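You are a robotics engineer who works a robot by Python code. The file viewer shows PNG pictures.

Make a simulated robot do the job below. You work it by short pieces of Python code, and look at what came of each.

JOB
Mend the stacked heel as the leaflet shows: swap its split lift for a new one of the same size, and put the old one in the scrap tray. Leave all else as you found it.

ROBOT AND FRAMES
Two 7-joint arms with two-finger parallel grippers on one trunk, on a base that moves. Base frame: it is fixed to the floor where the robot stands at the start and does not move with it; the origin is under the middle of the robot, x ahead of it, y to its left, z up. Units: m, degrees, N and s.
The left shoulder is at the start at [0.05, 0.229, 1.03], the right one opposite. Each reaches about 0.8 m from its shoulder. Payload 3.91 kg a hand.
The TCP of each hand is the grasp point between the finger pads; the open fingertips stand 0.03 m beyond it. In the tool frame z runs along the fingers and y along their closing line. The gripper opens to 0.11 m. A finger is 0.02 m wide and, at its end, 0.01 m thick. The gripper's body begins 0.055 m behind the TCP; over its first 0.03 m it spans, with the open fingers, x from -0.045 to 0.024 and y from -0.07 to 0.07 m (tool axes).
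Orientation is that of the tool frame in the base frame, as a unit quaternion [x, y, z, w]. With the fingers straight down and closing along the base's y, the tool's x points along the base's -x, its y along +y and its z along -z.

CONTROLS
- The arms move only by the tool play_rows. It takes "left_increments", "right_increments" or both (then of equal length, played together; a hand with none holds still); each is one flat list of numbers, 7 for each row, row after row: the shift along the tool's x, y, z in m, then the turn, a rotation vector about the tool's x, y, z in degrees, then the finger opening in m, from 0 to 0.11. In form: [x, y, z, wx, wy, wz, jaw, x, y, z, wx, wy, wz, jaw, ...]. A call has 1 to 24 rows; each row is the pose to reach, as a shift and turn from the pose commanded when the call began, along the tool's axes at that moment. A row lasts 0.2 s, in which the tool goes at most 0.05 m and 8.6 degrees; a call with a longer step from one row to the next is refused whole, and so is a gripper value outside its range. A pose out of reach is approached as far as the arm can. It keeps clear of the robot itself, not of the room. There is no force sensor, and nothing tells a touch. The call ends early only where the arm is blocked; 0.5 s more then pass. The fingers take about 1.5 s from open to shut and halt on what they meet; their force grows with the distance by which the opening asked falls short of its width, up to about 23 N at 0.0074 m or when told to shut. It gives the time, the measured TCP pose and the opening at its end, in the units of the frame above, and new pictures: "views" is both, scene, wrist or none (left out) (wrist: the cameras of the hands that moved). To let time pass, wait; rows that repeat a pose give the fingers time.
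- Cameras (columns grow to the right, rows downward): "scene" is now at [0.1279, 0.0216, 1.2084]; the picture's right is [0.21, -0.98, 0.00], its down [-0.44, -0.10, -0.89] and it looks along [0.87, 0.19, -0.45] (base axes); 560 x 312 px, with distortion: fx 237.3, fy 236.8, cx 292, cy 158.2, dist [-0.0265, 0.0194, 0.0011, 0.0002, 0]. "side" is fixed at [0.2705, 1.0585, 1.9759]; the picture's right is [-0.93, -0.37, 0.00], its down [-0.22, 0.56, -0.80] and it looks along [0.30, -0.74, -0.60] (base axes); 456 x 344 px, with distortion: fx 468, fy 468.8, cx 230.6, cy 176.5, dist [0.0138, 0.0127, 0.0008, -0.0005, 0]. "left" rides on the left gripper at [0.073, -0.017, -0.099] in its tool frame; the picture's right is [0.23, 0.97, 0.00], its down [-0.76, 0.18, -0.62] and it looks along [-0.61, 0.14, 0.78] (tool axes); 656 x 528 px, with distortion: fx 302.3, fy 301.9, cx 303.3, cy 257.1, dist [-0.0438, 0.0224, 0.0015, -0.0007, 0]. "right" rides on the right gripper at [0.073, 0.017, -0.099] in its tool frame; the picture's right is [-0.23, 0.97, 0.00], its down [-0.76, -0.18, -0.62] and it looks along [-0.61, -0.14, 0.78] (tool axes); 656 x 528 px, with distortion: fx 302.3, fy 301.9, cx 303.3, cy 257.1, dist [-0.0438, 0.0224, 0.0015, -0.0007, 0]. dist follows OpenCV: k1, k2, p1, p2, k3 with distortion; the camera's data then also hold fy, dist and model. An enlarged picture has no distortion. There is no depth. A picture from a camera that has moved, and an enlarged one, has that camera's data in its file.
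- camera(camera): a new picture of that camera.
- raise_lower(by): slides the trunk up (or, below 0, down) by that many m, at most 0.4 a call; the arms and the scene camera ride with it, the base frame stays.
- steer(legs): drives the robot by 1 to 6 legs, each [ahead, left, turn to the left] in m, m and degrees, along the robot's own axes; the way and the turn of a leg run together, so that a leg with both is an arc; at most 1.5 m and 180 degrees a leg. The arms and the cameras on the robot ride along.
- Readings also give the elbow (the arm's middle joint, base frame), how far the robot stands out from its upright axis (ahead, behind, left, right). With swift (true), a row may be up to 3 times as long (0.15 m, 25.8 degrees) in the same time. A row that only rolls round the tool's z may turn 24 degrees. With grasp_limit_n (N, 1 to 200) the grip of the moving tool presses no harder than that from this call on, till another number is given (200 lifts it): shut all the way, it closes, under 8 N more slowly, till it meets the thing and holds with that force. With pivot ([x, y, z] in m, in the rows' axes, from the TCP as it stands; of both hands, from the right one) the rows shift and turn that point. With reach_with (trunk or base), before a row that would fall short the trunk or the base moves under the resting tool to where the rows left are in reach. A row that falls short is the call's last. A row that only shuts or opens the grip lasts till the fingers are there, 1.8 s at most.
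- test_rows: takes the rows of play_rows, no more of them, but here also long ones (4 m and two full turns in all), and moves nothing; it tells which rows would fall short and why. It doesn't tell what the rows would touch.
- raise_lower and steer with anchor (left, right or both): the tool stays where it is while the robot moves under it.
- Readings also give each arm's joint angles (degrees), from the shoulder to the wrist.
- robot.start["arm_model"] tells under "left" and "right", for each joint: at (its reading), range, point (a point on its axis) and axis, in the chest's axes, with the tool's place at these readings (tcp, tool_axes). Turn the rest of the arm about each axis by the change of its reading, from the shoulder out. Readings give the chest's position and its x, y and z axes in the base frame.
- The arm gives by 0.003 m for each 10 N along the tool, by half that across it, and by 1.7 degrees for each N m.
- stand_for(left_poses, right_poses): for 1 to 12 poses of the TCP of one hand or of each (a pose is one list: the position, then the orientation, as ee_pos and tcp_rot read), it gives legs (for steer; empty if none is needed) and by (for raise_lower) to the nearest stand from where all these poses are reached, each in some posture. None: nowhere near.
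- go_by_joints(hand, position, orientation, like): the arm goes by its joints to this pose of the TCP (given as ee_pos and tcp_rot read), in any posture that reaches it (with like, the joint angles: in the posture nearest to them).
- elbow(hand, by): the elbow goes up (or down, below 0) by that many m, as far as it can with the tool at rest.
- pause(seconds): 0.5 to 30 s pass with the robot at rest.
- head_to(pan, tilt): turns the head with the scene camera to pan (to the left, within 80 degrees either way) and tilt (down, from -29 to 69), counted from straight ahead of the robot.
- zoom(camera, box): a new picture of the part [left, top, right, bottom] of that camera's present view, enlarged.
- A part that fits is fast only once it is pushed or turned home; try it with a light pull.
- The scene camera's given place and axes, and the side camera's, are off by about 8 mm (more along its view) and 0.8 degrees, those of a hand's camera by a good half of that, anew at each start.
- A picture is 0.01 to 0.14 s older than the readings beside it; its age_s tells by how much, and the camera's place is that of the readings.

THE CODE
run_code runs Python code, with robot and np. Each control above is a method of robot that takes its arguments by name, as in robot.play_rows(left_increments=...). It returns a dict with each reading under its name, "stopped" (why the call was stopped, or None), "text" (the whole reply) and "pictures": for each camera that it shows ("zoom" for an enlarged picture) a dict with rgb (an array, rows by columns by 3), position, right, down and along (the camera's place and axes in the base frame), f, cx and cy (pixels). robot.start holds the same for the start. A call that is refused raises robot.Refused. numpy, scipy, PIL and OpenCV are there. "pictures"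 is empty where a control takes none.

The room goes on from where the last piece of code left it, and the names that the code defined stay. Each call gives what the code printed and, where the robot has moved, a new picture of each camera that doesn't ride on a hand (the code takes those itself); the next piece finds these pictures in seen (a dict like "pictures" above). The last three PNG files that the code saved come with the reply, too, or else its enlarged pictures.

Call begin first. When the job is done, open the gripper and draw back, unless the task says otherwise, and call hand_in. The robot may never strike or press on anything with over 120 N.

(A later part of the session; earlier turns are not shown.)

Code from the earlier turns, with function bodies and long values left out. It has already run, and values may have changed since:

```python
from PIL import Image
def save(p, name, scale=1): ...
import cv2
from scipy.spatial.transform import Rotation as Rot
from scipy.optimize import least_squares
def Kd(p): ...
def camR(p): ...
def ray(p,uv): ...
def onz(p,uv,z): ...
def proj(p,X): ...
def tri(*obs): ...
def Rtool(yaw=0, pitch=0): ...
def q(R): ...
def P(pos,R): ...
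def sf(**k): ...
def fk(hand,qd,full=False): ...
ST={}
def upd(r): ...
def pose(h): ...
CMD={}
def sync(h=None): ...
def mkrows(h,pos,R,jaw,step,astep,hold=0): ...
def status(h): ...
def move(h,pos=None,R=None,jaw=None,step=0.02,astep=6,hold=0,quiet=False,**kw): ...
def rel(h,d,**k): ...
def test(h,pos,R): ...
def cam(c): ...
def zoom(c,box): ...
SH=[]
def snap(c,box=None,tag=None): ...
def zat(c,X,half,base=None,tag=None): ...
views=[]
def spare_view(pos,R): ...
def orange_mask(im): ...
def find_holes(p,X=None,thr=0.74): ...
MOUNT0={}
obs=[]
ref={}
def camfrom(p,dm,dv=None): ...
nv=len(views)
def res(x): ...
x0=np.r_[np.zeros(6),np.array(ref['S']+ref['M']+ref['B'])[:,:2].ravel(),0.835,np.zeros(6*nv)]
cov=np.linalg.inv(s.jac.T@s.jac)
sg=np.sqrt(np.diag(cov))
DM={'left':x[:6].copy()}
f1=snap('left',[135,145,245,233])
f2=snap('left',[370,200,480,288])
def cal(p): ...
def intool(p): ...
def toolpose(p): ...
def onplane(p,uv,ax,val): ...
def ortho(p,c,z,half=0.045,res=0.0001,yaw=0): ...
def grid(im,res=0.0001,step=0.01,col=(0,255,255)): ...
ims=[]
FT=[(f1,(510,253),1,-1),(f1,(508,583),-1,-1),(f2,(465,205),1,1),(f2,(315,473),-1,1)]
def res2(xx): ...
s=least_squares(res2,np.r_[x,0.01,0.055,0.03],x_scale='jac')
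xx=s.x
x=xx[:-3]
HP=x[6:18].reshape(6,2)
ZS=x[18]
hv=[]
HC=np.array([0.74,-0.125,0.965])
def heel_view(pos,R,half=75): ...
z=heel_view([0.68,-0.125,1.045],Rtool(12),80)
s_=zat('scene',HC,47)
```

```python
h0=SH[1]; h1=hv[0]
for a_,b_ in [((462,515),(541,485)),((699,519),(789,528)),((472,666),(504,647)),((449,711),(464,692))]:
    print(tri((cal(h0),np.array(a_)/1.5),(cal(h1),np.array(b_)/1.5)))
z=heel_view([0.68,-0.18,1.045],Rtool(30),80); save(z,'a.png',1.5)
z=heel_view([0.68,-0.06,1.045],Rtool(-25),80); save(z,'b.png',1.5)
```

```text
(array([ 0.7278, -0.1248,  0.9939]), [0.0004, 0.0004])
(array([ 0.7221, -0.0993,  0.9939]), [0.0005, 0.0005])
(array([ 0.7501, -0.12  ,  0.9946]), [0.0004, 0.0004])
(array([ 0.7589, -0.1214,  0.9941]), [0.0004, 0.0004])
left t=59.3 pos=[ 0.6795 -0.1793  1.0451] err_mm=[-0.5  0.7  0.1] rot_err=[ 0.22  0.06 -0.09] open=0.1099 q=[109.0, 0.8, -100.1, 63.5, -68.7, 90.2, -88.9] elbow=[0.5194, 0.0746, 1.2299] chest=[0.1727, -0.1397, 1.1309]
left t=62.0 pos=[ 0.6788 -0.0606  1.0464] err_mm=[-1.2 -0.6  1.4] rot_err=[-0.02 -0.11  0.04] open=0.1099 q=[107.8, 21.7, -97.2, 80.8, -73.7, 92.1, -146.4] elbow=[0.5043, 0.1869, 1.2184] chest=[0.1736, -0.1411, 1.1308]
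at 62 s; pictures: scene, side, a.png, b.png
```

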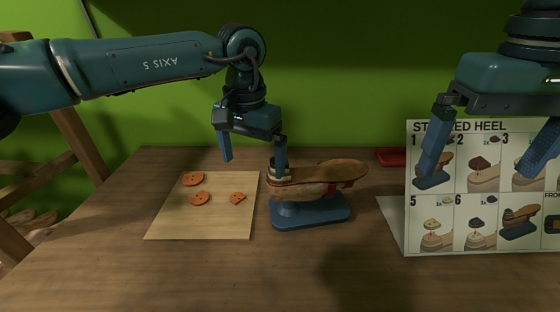

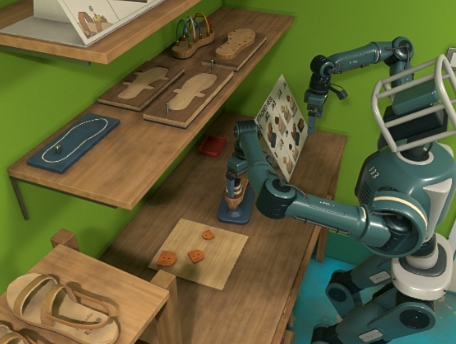

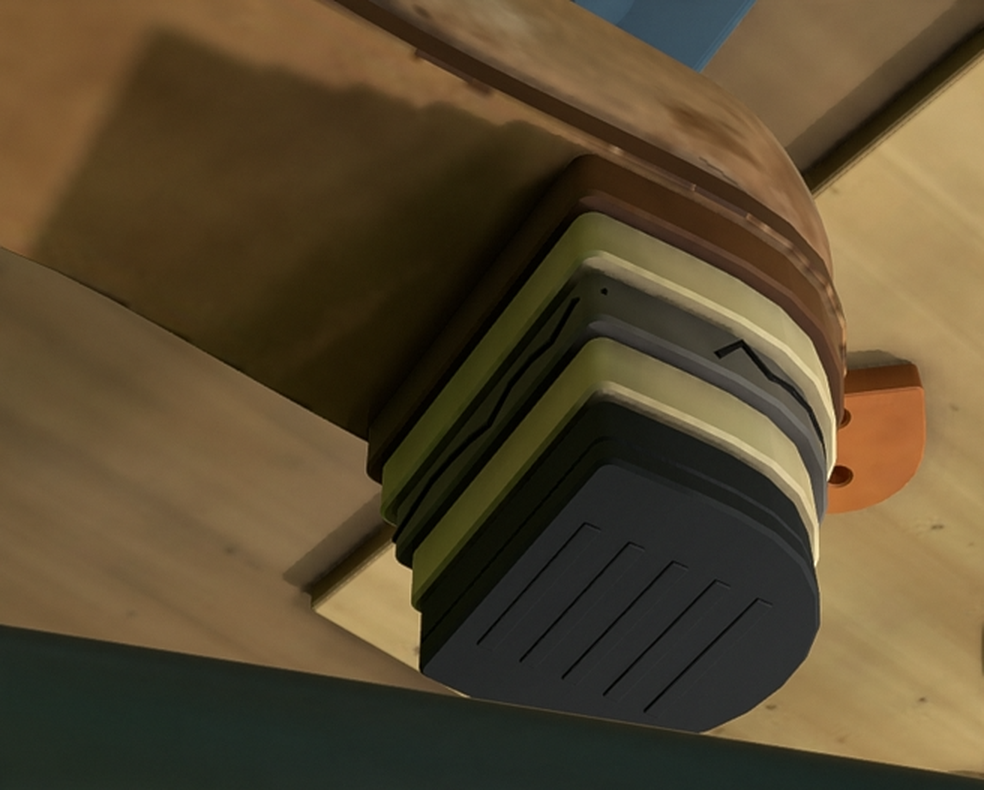

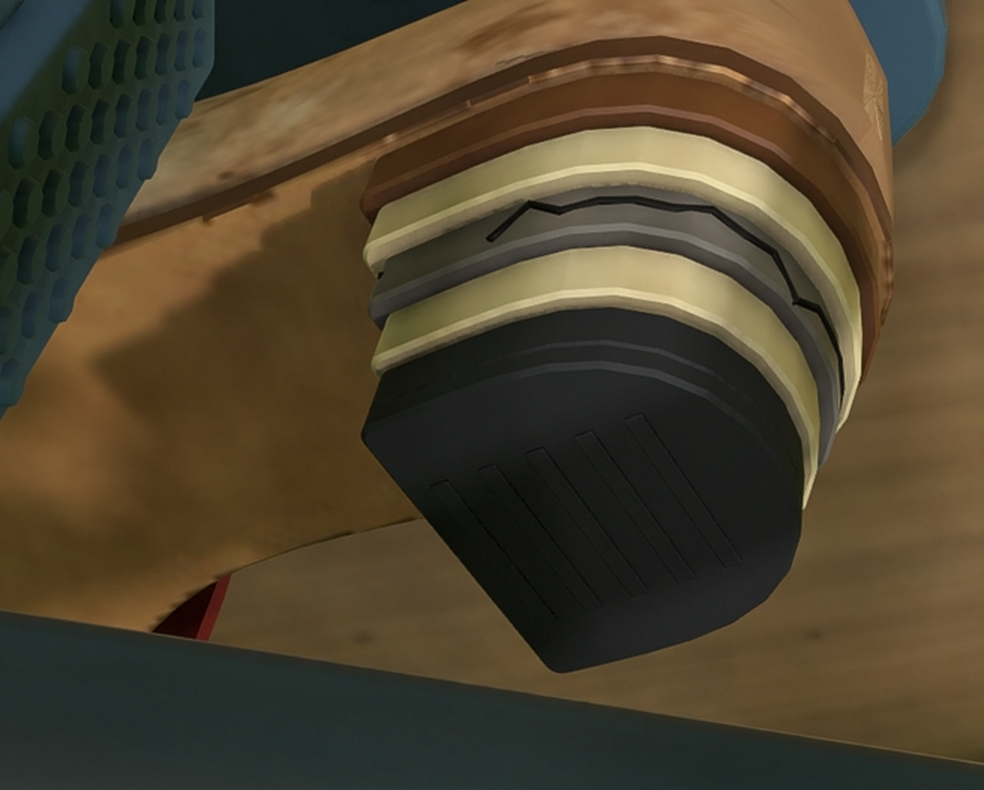

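```python
HV=[h0]+hv
def tri4(uvs,sc=1.5): return tri(*[(cal(p),np.array(uv)/sc) for p,uv in zip(HV,uvs) if uv])
for n,uvs in dict(r1=[(462,515),(541,485),(583,522),(430,485)],r5=[(699,519),(789,528),(773,603),(642,414)],apex=[(612,273),(718,262),(740,342),(529,203)],end=[(572,297),(680,277),(718,355),(490,239)],dot=[(439,286),(539,241),(604,291),None],r1far=[(472,666),(504,647),(477,641),None]).items(): print(n,tri4(uvs))
def bright(im,g=0.55): return (255*(im/255.)**g).astype(np.uint8)
ims=[grid(bright(ortho(cal(p),[0.736,-0.108],0.9935,half=0.04,res=0.000125,yaw=12)),res=0.000125) for p in (HV[1],HV[2],HV[3])]
Image.fromarray(np.hstack(ims)).save('a.png')
```

```text
r1 (array([ 0.728 , -0.125 ,  0.9935]), [0.0006, 0.0003, 0.0007, 0.0008])
r5 (array([ 0.7224, -0.0995,  0.9936]), [0.0006, 0.0005, 0.0006, 0.0005])
apex (array([ 0.7115, -0.1128,  0.9661]), [0.0005, 0.0003, 0.0007, 0.0007])
end (array([ 0.7122, -0.1169,  0.9712]), [0.0005, 0.0003, 0.0006, 0.0007])
dot (array([ 0.7169, -0.1318,  0.9678]), [0.0003, 0.0006, 0.0003])
r1far (array([ 0.752 , -0.1197,  0.9928]), [0.0004, 0.0006, 0.0002])
at 62 s; pictures: a.png
```

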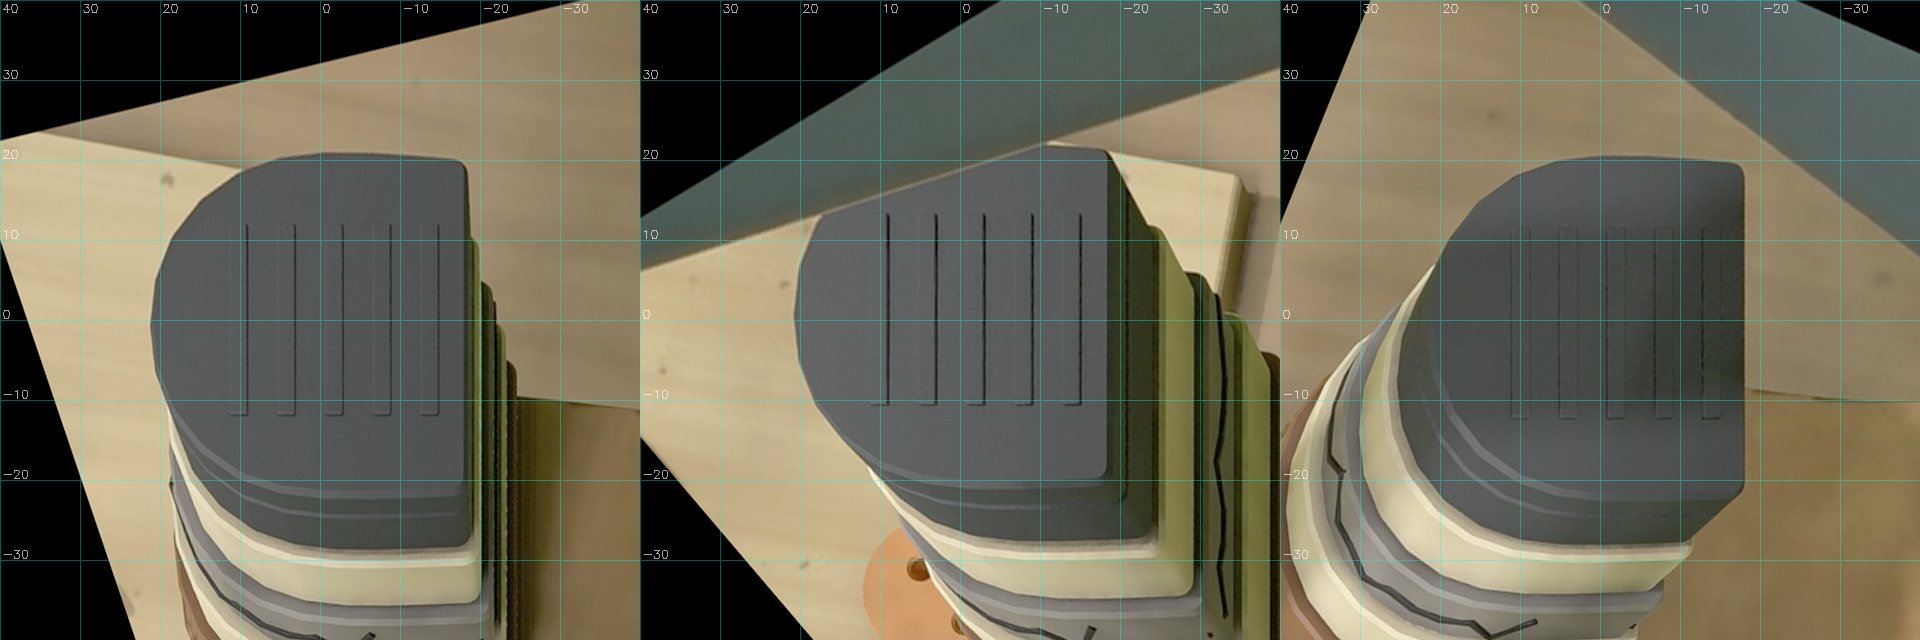

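```python
pr=snap('right'); tp,tR=pr['tool']
MOUNT0['right']=(np.array([0.0732,0.0167,-0.0984]), tR.T@camR(pr))
def campose(h,pos,R,like):
    q_=dict(like); q_['position']=np.array(pos)+R@MOUNT0[h][0]; q_['right'],q_['down'],q_['along']=(R@MOUNT0[h][1]).T; return q_
def obs_pose(yaw,dist,zc,pitch=70):
    R=Rtool(yaw+4,pitch); c=np.array([0.736-dist*np.cos(np.radians(yaw)),-0.108-dist*np.sin(np.radians(yaw)),zc])
    return c-R@MOUNT0['right'][0],R
for yaw,dist in [(30,0.28),(40,0.29)]:
    pos,R=obs_pose(yaw,dist,0.985)
    print(pos,'wrist',pos-0.19*R[:,2],proj(campose('right',pos,R,pr),[0.736,-0.108,0.975]),test('right',pos,R))
```

```text
[ 0.6003 -0.1961  1.0201] wrist [ 0.4522 -0.296   1.0851] [[303.6688 147.6776]] right hand would fall short: row 8 (row 8: joint 1, 5 at its end (1 is at the shoulder); short by 0.014 m and 5.0 degrees; another posture of the arm reaches the last pose; with reach_with the robot looks for a place from which the rows are in reach)
[ 0.61   -0.2248  1.0201] wrist [ 0.4815 -0.3488  1.0851] [[303.7525 148.081 ]] right hand would fall short: row 8 (row 8: joint 1, 5 at its end (1 is at the shoulder); short by 0.01 m and 4.0 degrees; another posture of the arm reaches the last pose; with reach_with the robot looks for a place from which the rows are in reach)
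at 62 s; pictures: scene, side
```

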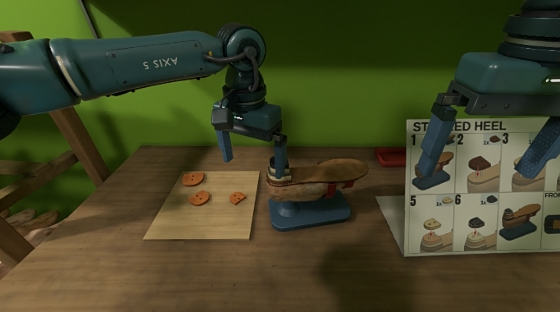

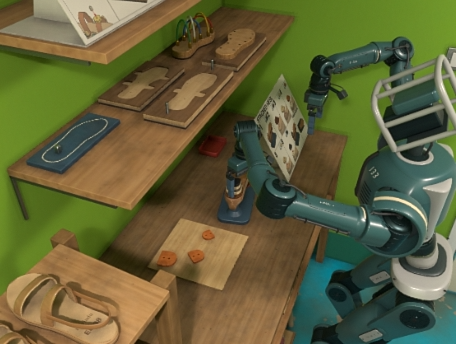

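```python
move('left',[0.68,-0.04,1.045],Rtool(12),quiet=True)
print(test('right',[0.58,-0.29,1.10],Rtool(35,50)))
move('right',[0.58,-0.29,1.10],Rtool(35,50),astep=8)
r=upd(robot.elbow(hand='right',by=-0.25)); print(r['stopped'],status('right'))
pos,R=obs_pose(38,0.31,0.985); print(pos,test('right',pos,R))
```

```text
every row is in reach
right t=65.9 pos=[ 0.581  -0.2899  1.0991] err_mm=[ 1.   0.1 -0.9] rot_err=[ 0.   -0.12  0.04] open=0.1097 q=[-27.3, 120.1, 43.4, 138.5, -99.7, 37.7, -130.4] elbow=[0.3091, -0.6325, 1.2729] chest=[0.1747, -0.1389, 1.1302]
None right t=67.4 pos=[ 0.5811 -0.2902  1.0989] err_mm=[ 1.1 -0.2 -1.1] rot_err=[-0.13  0.11 -0.11] open=0.1097 q=[-66.8, 111.9, 87.3, 138.6, -102.9, 56.8, -135.3] elbow=[0.3477, -0.652, 1.1836] chest=[0.1747, -0.1391, 1.1305]
[ 0.5902 -0.2326  1.0201] right hand would fall short: row 8 (row 8: joint 1, 4, 5 at its end (1 is at the shoulder); short by 0.014 m and 3.0 degrees; another posture of the arm reaches the last pose; with reach_with the robot looks for a place from which the rows are in reach)
at 67 s; pictures: scene, side
```

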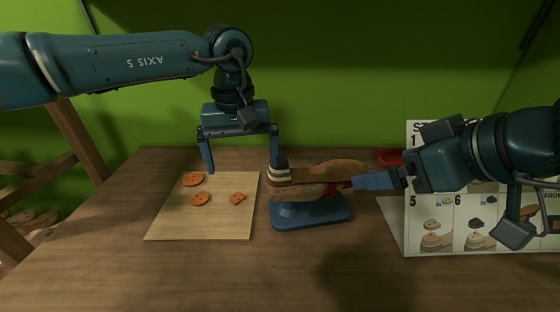

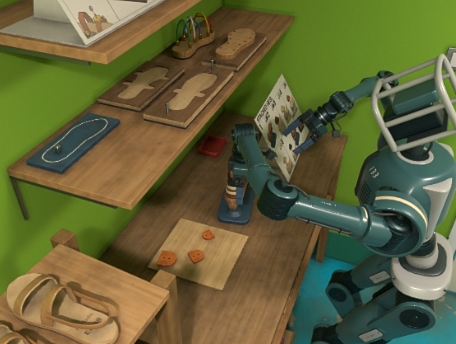

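```python
for yaw,dist,zc,pit in [(38,0.30,0.99,62),(32,0.29,0.99,62),(38,0.29,1.0,60),(42,0.29,0.99,65),(35,0.28,0.99,58)]:
    pos,R=obs_pose(yaw,dist,zc,pit); t=test('right',pos,R)
    print(yaw,dist,zc,pit,pos,proj(campose('right',pos,R,pr),[0.736,-0.108,0.975]),t[:110])
```

```text
38 0.3 0.99 62 [ 0.6009 -0.224   1.0084] [[311.8169 187.3635]] every row is in reach
32 0.29 0.99 62 [ 0.598  -0.2039  1.0084] [[311.7125 186.8319]] every row is in reach
38 0.29 1.0 60 [ 0.6092 -0.2174  1.0142] [[311.7938 186.9777]] every row is in reach
42 0.29 0.99 65 [ 0.6159 -0.2272  1.0148] [[308.4153 170.5246]] every row is in reach
35 0.28 0.99 58 [ 0.6121 -0.2047  0.9999] [[315.8049 207.5523]] every row is in reach
at 67 s; pictures: scene, side
```

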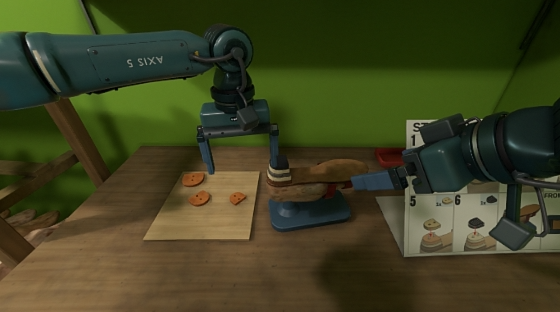

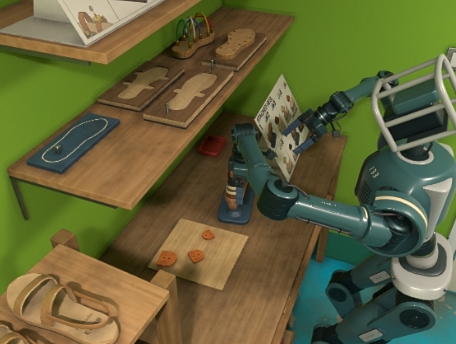

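```python
OBS=obs_pose(36,0.30,0.985,62); print(test('right',*OBS))
move('right',*OBS,hold=2)
a=snap('right'); save(a,'a.png',1.2)
z=zat('right',[0.736,-0.108,0.975],55,a); RV0=z; save(z,'b.png',1.5)
```

```text
every row is in reach
right t=69.4 pos=[ 0.5962 -0.2212  1.0014] err_mm=[-0.7 -2.  -2. ] rot_err=[ 0.04 -0.02  0.14] open=0.1097 q=[-67.6, 127.7, 55.9, 139.1, -163.7, 39.9, -90.9] elbow=[0.4137, -0.6027, 1.1951] chest=[0.1746, -0.1392, 1.1297]
at 69 s; pictures: scene, side, a.png, b.png
```

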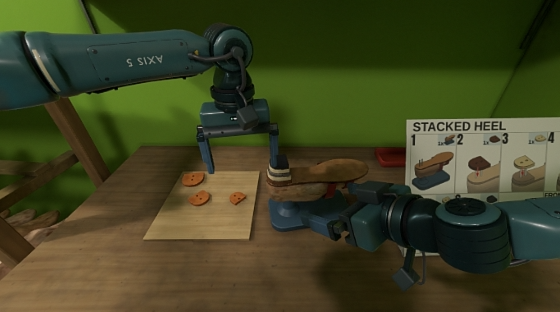

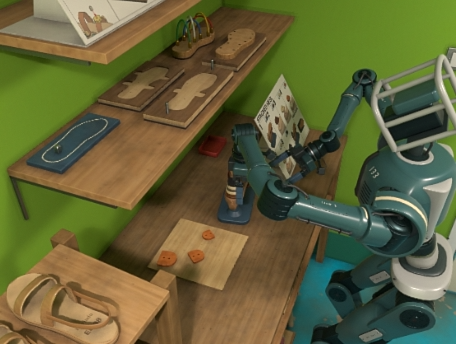

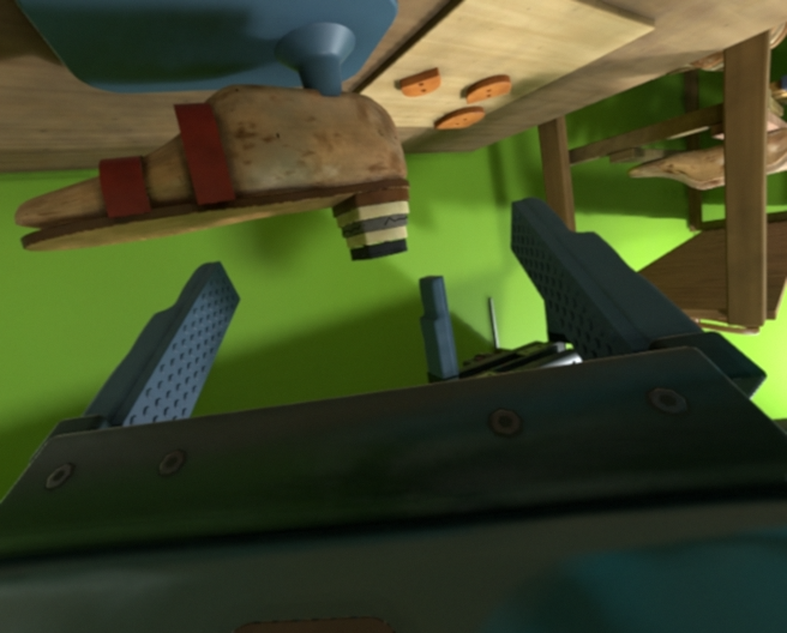

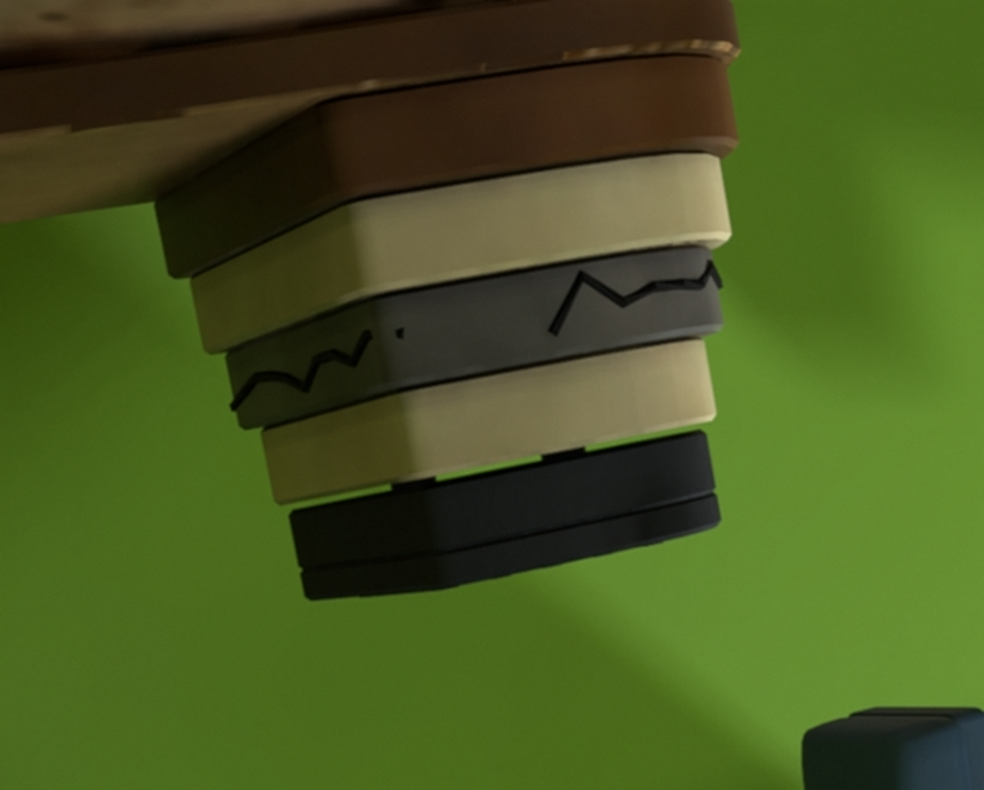

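```python
RFULL=a
pts3=[[0.7115,-0.1128,0.9661],[0.7122,-0.1169,0.9712],[0.7169,-0.1318,0.9678]]; uv3=np.array([(583,274),(554,332),(400,333)])/1.5
def rres(dm):
    c=camfrom(RV0,dm); r=list(((proj(c,pts3)-uv3)/2).ravel())
    c2=camfrom(RFULL,dm); cs=[list(HP[2*j:2*j+2].mean(0))+[ZS] for j in range(3)]
    r+=list(((proj(c2,cs)-np.array([(421,86),(488,91),(461,121)])/1.2)/2).ravel())
    return np.r_[r,dm[:3]/0.004,dm[3:]/0.5]
s=least_squares(rres,np.zeros(6),x_scale='jac'); print(s.x,s.fun); DM['right']=s.x
def warp(p,X):
    sh=X.shape[:2]; X=X.reshape(-1,3)
    K,d=Kd(p); C=(X-np.array(p['position']))@camR(p); xn=C[:,0]/C[:,2]; yn=C[:,1]/C[:,2]
    r2=xn*xn+yn*yn; k=1+d[0]*r2+d[1]*r2*r2
    xd=xn*k+2*d[2]*xn*yn+d[3]*(r2+2*xn*xn); yd=yn*k+d[2]*(r2+2*yn*yn)+2*d[3]*xn*yn
    return cv2.remap(np.ascontiguousarray(p['rgb']),(K[0,0]*xd+K[0,2]).reshape(sh).astype(np.float32),(K[1,1]*yd+K[1,2]).reshape(sh).astype(np.float32),cv2.INTER_CUBIC)
H0=np.array([0.7362,-0.109])
def elev(p,c=H0,zc=0.98,hw=0.05,hh=0.04,res=0.0001,g=0.65,lines=True):
    v=np.array(c[:2])-np.array(p['position'])[:2]; v/=np.linalg.norm(v); rt=np.array([v[1],-v[0]])
    W=int(round(2*hw/res));H=int(round(2*hh/res))
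    U,V=np.meshgrid((np.arange(W)-W/2)*res,(np.arange(H)-H/2)*res)
    im=bright(warp(p,np.stack([c[0]+U*rt[0],c[1]+U*rt[1],zc-V],-1)),g)
    o=im.copy()
    for zz in np.arange(np.ceil((zc-hh)*200)/200,zc+hh,0.005):
        r_=int(round(H/2+(zc-zz)/res)); cv2.line(o,(0,r_),(W if lines else 60,r_),(0,255,255),1); cv2.putText(im,f'{zz*1000:.0f}',(2,r_-2),0,0.45,(255,255,255),1)
    for k in range(-9,10):
        u=int(round(W/2+k*0.01/res)); cv2.line(o,(u,0),(u,H if lines else 30),(0,255,255),1); cv2.putText(im,str(k*10),(u+2,12),0,0.4,(255,255,255),1)
    return cv2.addWeighted(im,0.75,o,0.25,0)
def sideview(zc=0.98,half=62,**k):
    z=zat('right',[H0[0],H0[1],zc],half,RFULL); return elev(cal(z),zc=zc,**k)
Image.fromarray(elev(cal(RV0),zc=0.972)).save('a.png'); print(cal(RV0)['position'])
```

```text
[-0.0005 -0.0012  0.0022 -0.2117 -0.1304  0.3585] [-0.496   0.4988  0.3657  0.6766  0.09   -1.2439  0.259   0.5835  0.0206
  0.2706 -0.0674 -0.3331 -0.1287 -0.2916  0.5472 -0.4234 -0.2609  0.7171]
[ 0.4948 -0.2835  0.9815]
at 69 s; pictures: a.png
```

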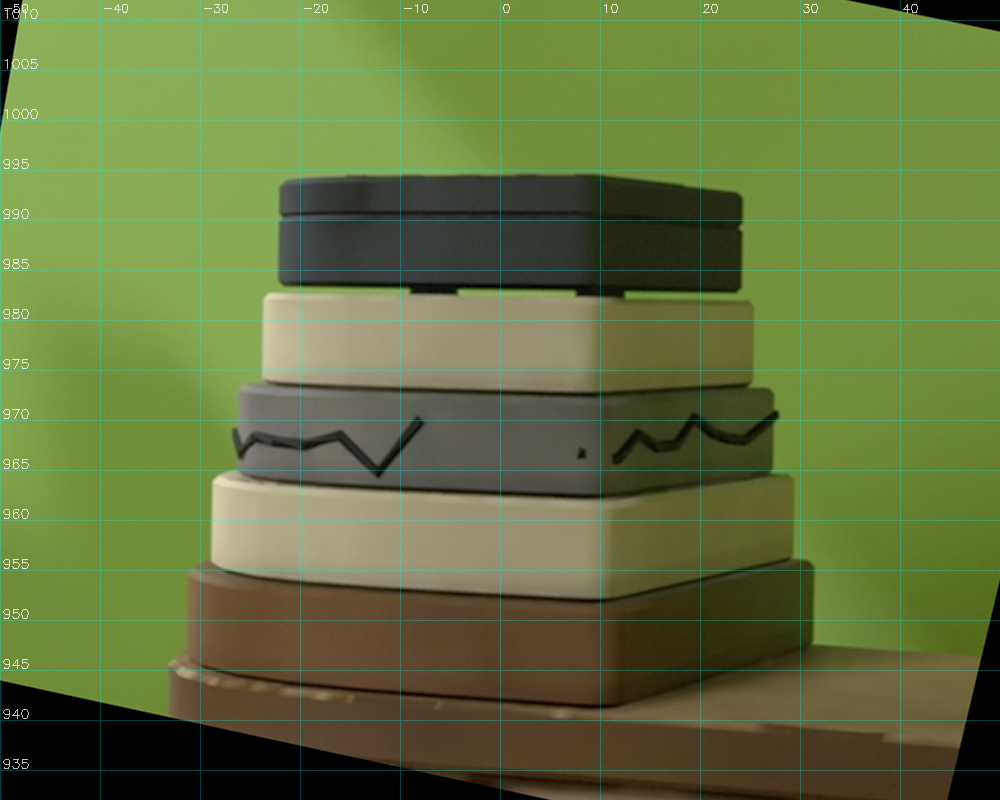

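```python
upd(robot.head_to(pan=0,tilt=8)); s4=snap('scene'); print(s4['position'])
z=snap('scene',[140,70,360,194]); save(z,'a.png',2); print({k:v for k,v in z.items() if k!='rgb'}); SZ=z
v0=cal(views[0]['full'])
for uv in [(219,33),(743,162),(566,490),(256,446)]: print(onz(v0,np.array(uv)/1.5,0.8275))
upd(robot.head_to(pan=5,tilt=35))
```

```text
[ 0.3059 -0.1395  1.3425]
{'position': array([ 0.3059, -0.1395,  1.3425]), 'right': array([-0.002, -1.   ,  0.   ]), 'down': array([-0.1396,  0.0003, -0.9902]), 'along': array([ 0.9902, -0.0019, -0.1396]), 'f': 589.8, 'cx': 385.7, 'cy': 222.1, 'age_s': 0.023, 'cam': 'scene', 'tag': None}
[ 0.6519 -0.037   0.8275]
[0.6452 0.209  0.8275]
[0.901  0.2184 0.8275]
[ 0.9068 -0.0302  0.8275]
at 72 s; pictures: scene, side, a.png
```

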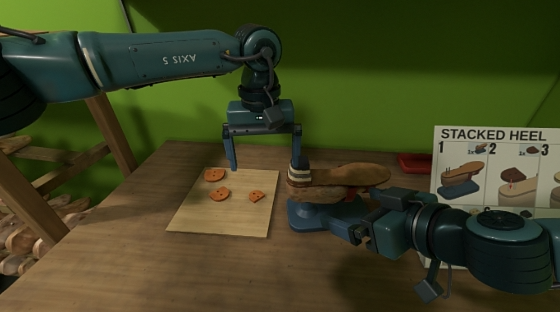

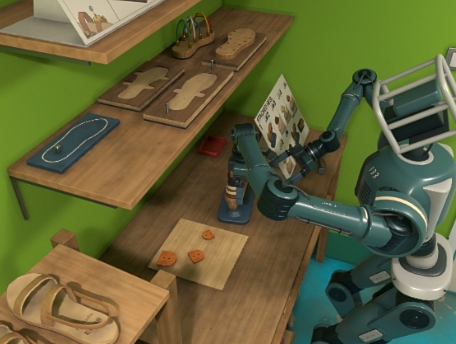

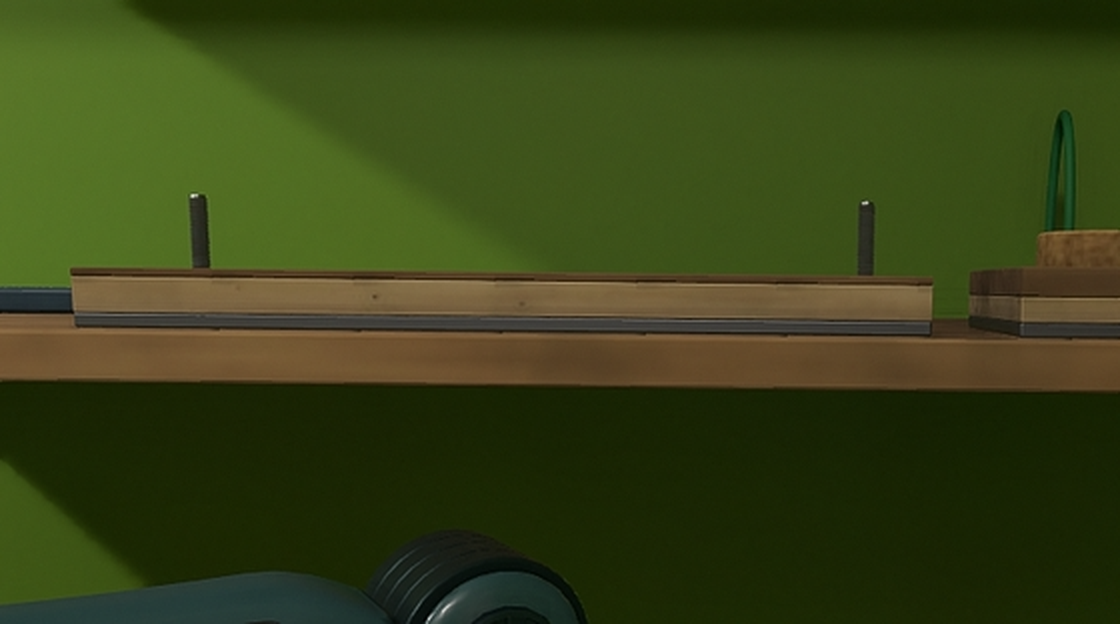

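```python
print('shelf underside',onplane(SZ,(230,192),0,0.75),'wrist top',onplane(SZ,(228,265),0,0.68))
YH=12.0; RH=Rtool(YH); AX=np.array([-np.sin(np.radians(YH)),np.cos(np.radians(YH)),0]); PX=np.array([np.cos(np.radians(YH)),np.sin(np.radians(YH)),0])
# black: centre of its length is 1.5 mm toward the round end from (0.736,-0.108)
GB=np.array([0.736,-0.108,0])+0.0015*AX
move('left',[0.70,-0.11,1.04],RH,jaw=0.062,quiet=True)
move('left',GB+[0,0,1.035],RH,hold=3)
Image.fromarray(sideview(0.99)).save('a.png')
LF=snap('left'); z=zat('left',[0.736,-0.108,0.995],100,LF); save(z,'b.png',1.5); print(toolpose(z))
```

```text
shelf underside [ 0.75   -0.0229  1.3029] wrist top [ 0.68   -0.0382  1.2618]
left t=74.3 pos=[ 0.7349 -0.1069  1.0355] err_mm=[-0.8 -0.4  0.5] rot_err=[ 0.   -0.    0.06] open=0.062 q=[105.4, 6.9, -100.0, 57.0, -72.9, 91.8, -118.9] elbow=[0.5256, 0.1065, 1.2074] chest=[0.1747, -0.1391, 1.1297]
(array([ 0.7353, -0.1073,  1.0362]), array([[-0.9781, -0.2082, -0.0007],
       [-0.2082,  0.9781,  0.0016],
       [ 0.0004,  0.0017, -1.    ]]))
at 74 s; pictures: scene, side, a.png, b.png
```

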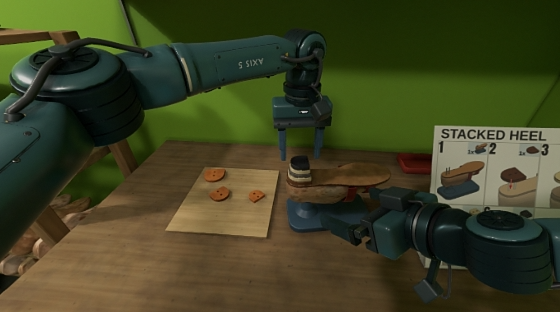

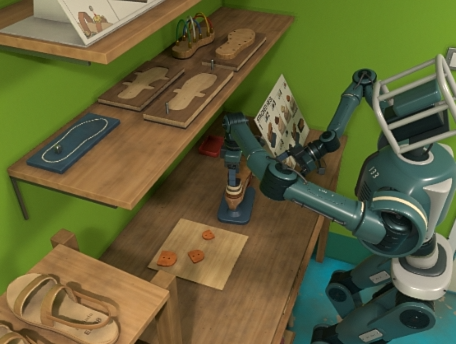

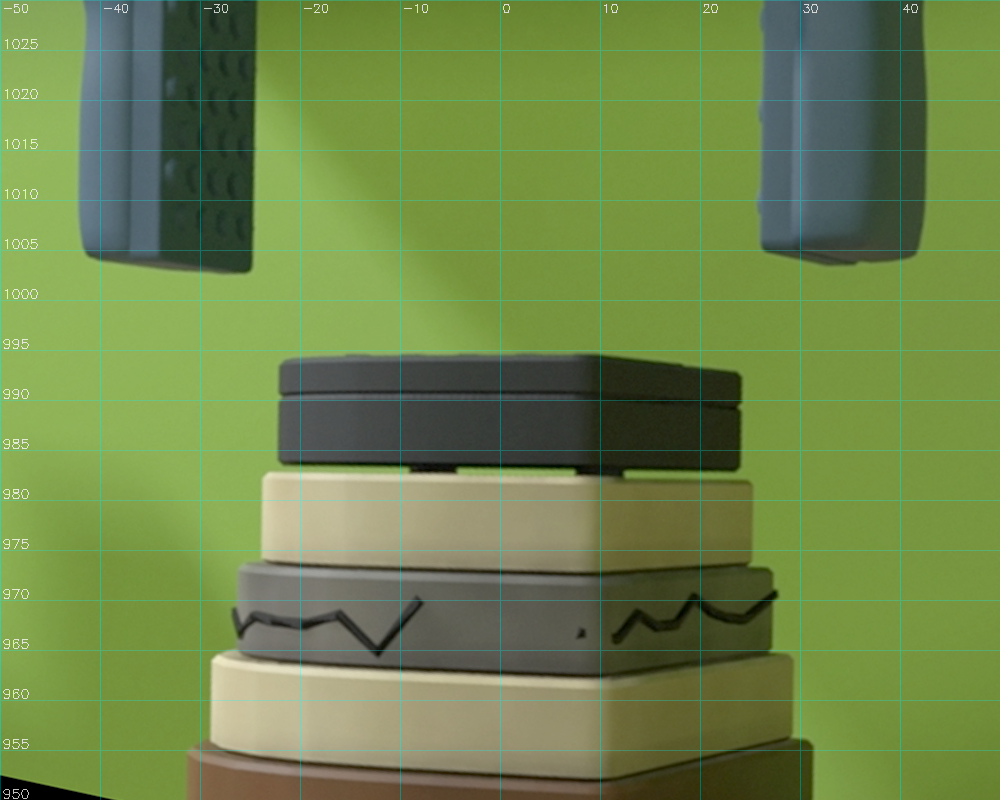

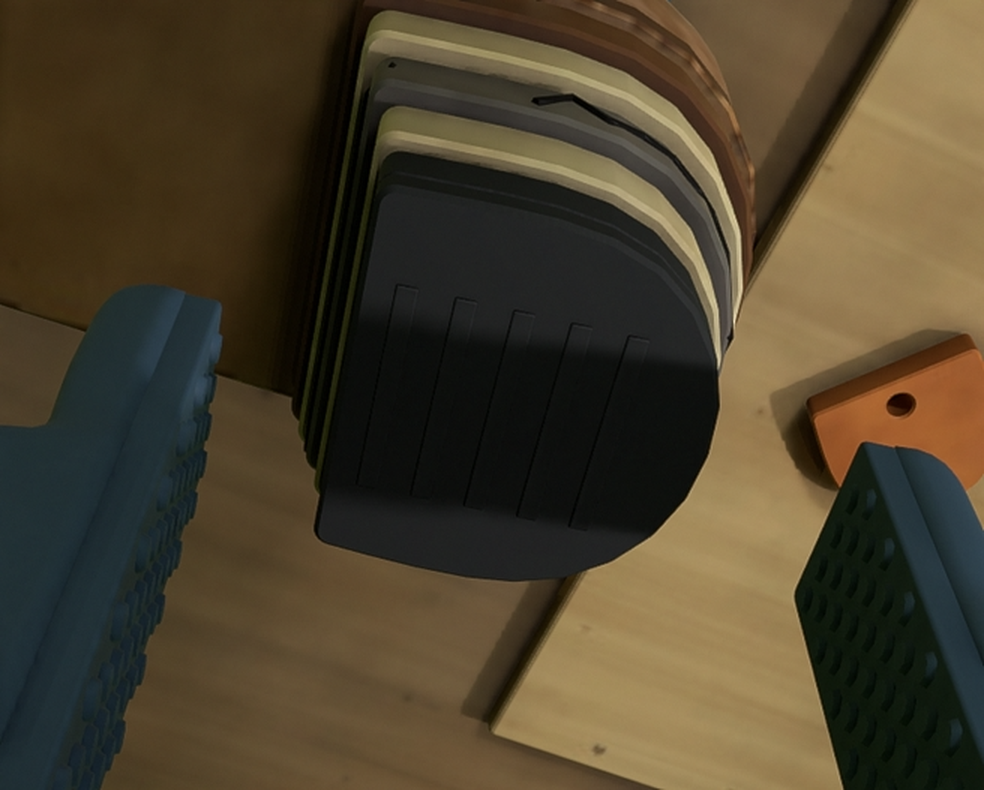

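```python
def toolortho(p,zt,half=0.04,res=0.0001,g=0.6):
    # view from above in tool frame: picture up = -tool x (away from camera), picture left = +tool y
    n=int(round(2*half/res)); gg=(np.arange(n)-n/2)*res; U,V=np.meshgrid(gg,gg)
    return grid(bright(warp(intool(p),np.stack([V,-U,np.full_like(U,zt)],-1)),g),res=res)
def lzoom(zt=0.025,half=100):
    u,v=proj(intool(LF),[0,0,zt])[0]; return snap('left',[u-half,v-half*528/656,u+half,v+half*528/656])
move('left',GB+[0,0,1.0155],RH,hold=3,step=0.007)
Image.fromarray(sideview(0.985)).save('a.png')
z=lzoom(); print(toolpose(z)[0]); Image.fromarray(toolortho(z,0.0215)).save('b.png')
```

```text
left t=75.6 pos=[ 0.7356 -0.1058  1.0163] err_mm=[-0.1  0.7  0.8] rot_err=[ 0.01 -0.11  0.17] open=0.062 q=[103.8, 7.3, -100.6, 57.9, -73.9, 90.0, -118.4] elbow=[0.5245, 0.1093, 1.2025] chest=[0.1747, -0.1391, 1.1297]
[ 0.7348 -0.1066  1.0157]
at 76 s; pictures: scene, side, a.png, b.png
```

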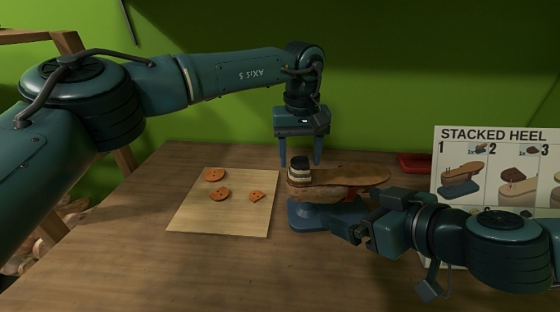

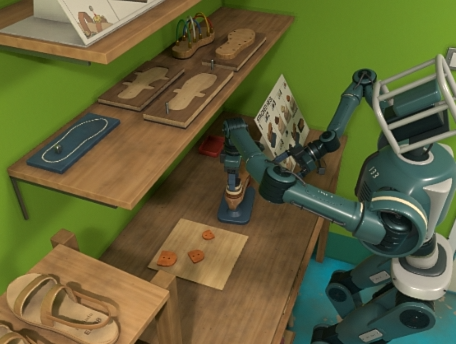

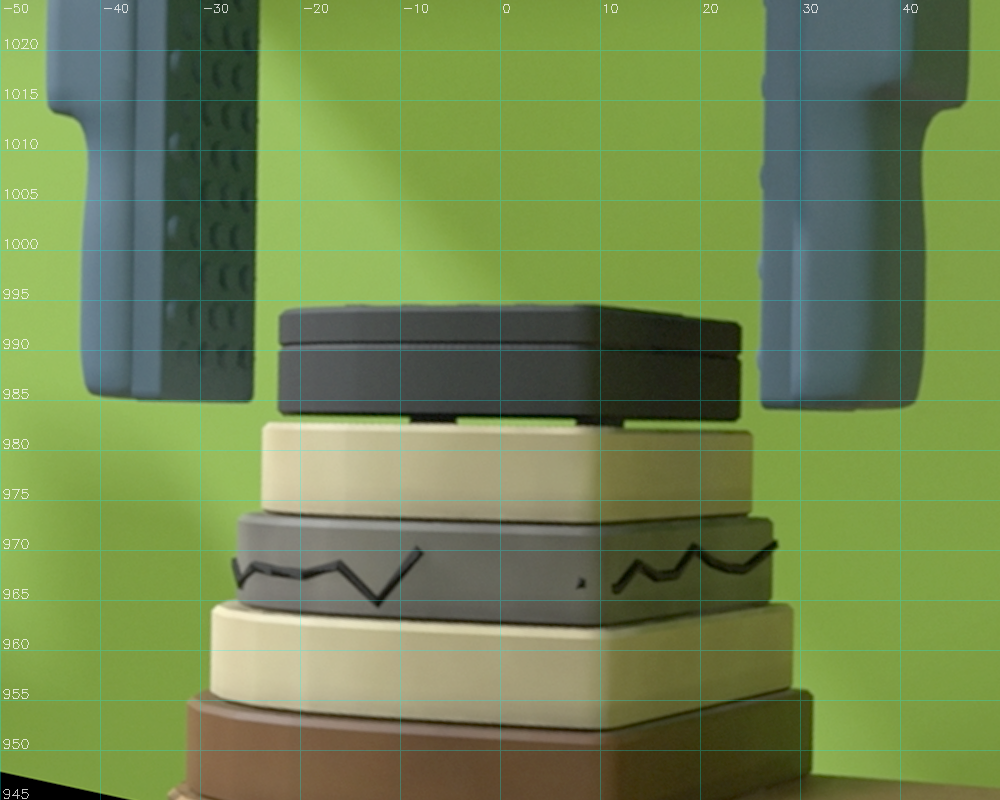

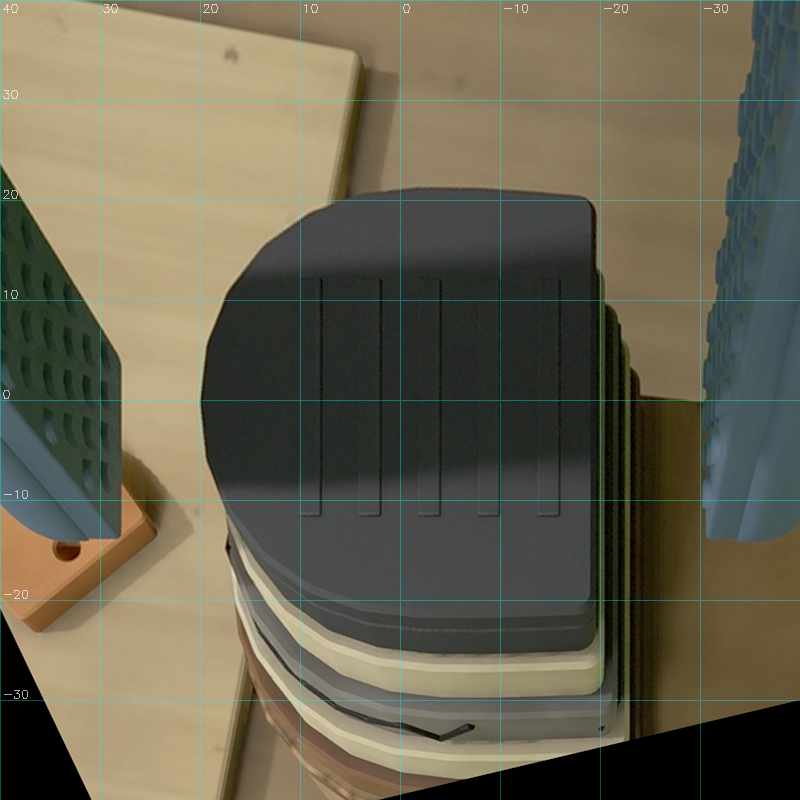

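```python
move('left',jaw=0.045,hold=3)
Image.fromarray(sideview(0.985)).save('a.png')
z=lzoom(); Image.fromarray(toolortho(z,0.0215)).save('b.png')
s_=zat('scene',[0.736,-0.108,0.985],47); save(s_,'c.png',2)
```

```text
left t=77.0 pos=[ 0.7356 -0.1058  1.0163] err_mm=[-0.1  0.7  0.8] rot_err=[ 0.01 -0.11  0.17] open=0.0449 q=[103.8, 7.3, -100.6, 57.9, -73.9, 90.0, -118.4] elbow=[0.5245, 0.1093, 1.2025] chest=[0.1747, -0.1391, 1.1297]
at 77 s; pictures: scene, side, a.png, b.png, c.png
```

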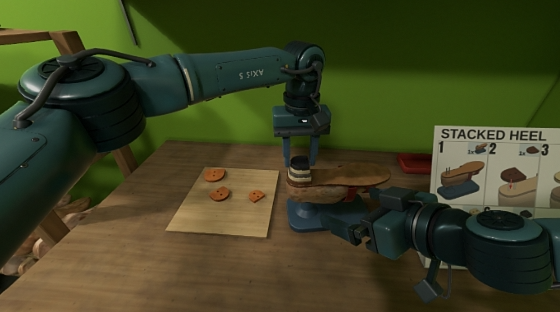

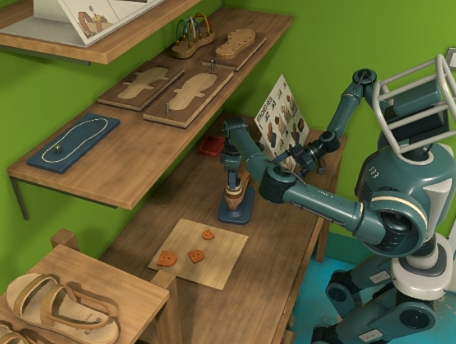

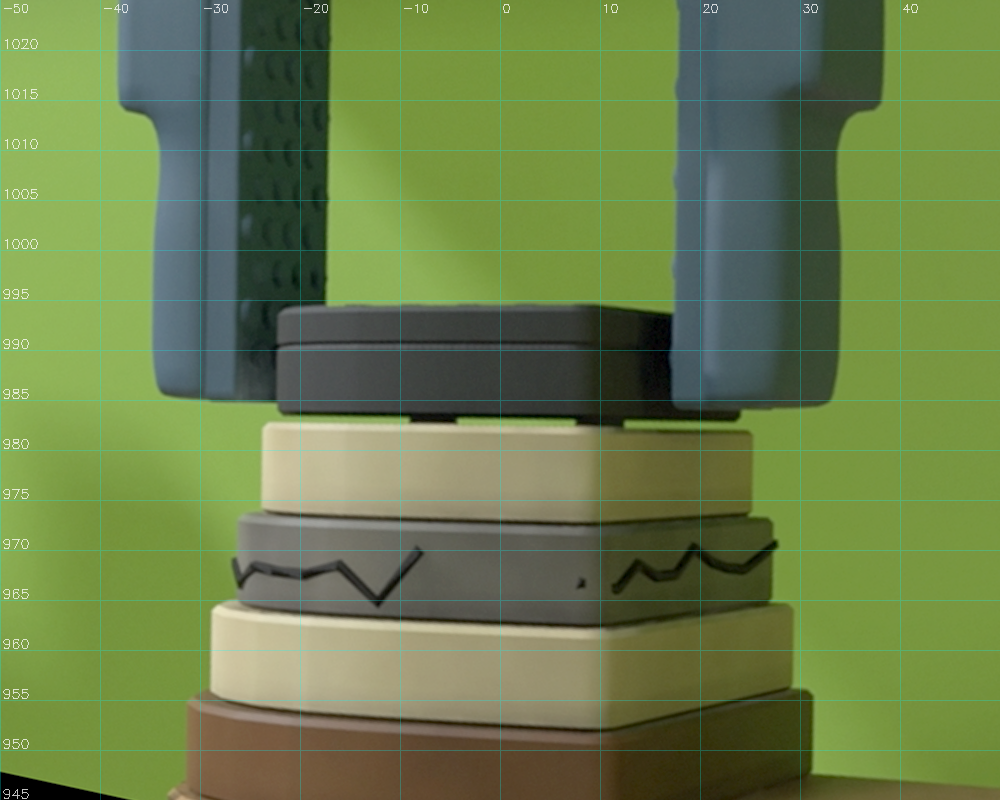

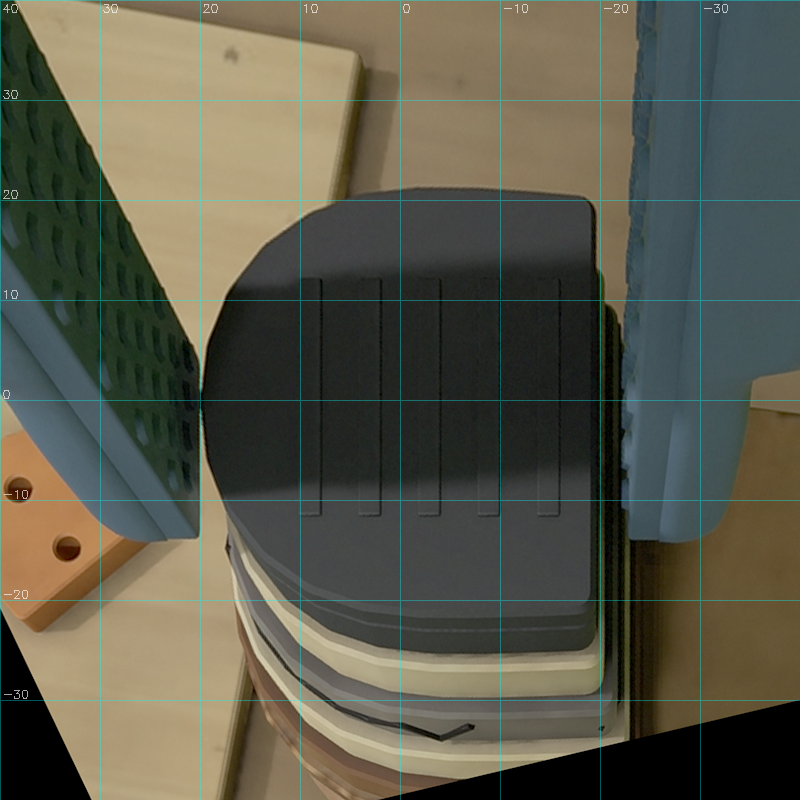

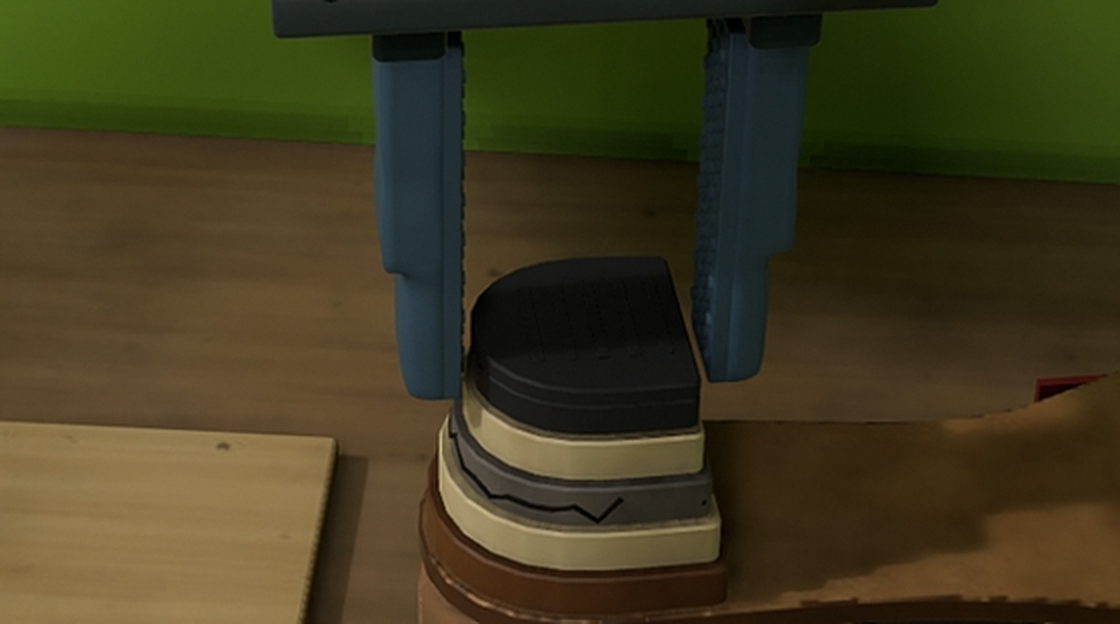

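```python
REC={}
move('left',jaw=0.0,hold=4)
z0=lzoom(); REC['black']=dict(cmd=CMD['left'],tool=toolpose(z0),pic=z0,open=ST['left_opening']); print(toolpose(z0)[0])
s0=sideview(0.985)
rel('left',[0,0,0.004],step=0.001,hold=2)
s1=sideview(0.985); z1=lzoom(); print(toolpose(z1)[0])
Image.fromarray(np.hstack([s0[:,100:900],s1[:,100:900]])).save('a.png')
Image.fromarray(np.hstack([toolortho(z0,0.0215),toolortho(z1,0.0215)])).save('b.png')
```

```text
left t=78.4 pos=[ 0.7356 -0.1055  1.0163] err_mm=[-0.1  1.   0.8] rot_err=[ 0.   -0.    0.17] open=0.0391 q=[103.8, 7.3, -100.6, 57.9, -73.9, 90.0, -118.4] elbow=[0.5245, 0.1093, 1.2025] chest=[0.1747, -0.139, 1.1297]
[ 0.7348 -0.1064  1.0157]
left t=79.9 pos=[ 0.7358 -0.1071  1.02  ] err_mm=[ 0.1 -0.6  0.5] rot_err=[ 0.01 -0.11  0.17] open=0.0391 q=[104.1, 7.0, -100.4, 57.6, -73.7, 90.4, -118.5] elbow=[0.5245, 0.1082, 1.2027] chest=[0.1748, -0.139, 1.1297]
[ 0.7367 -0.1076  1.0205]
at 80 s; pictures: scene, side, a.png, b.png
```

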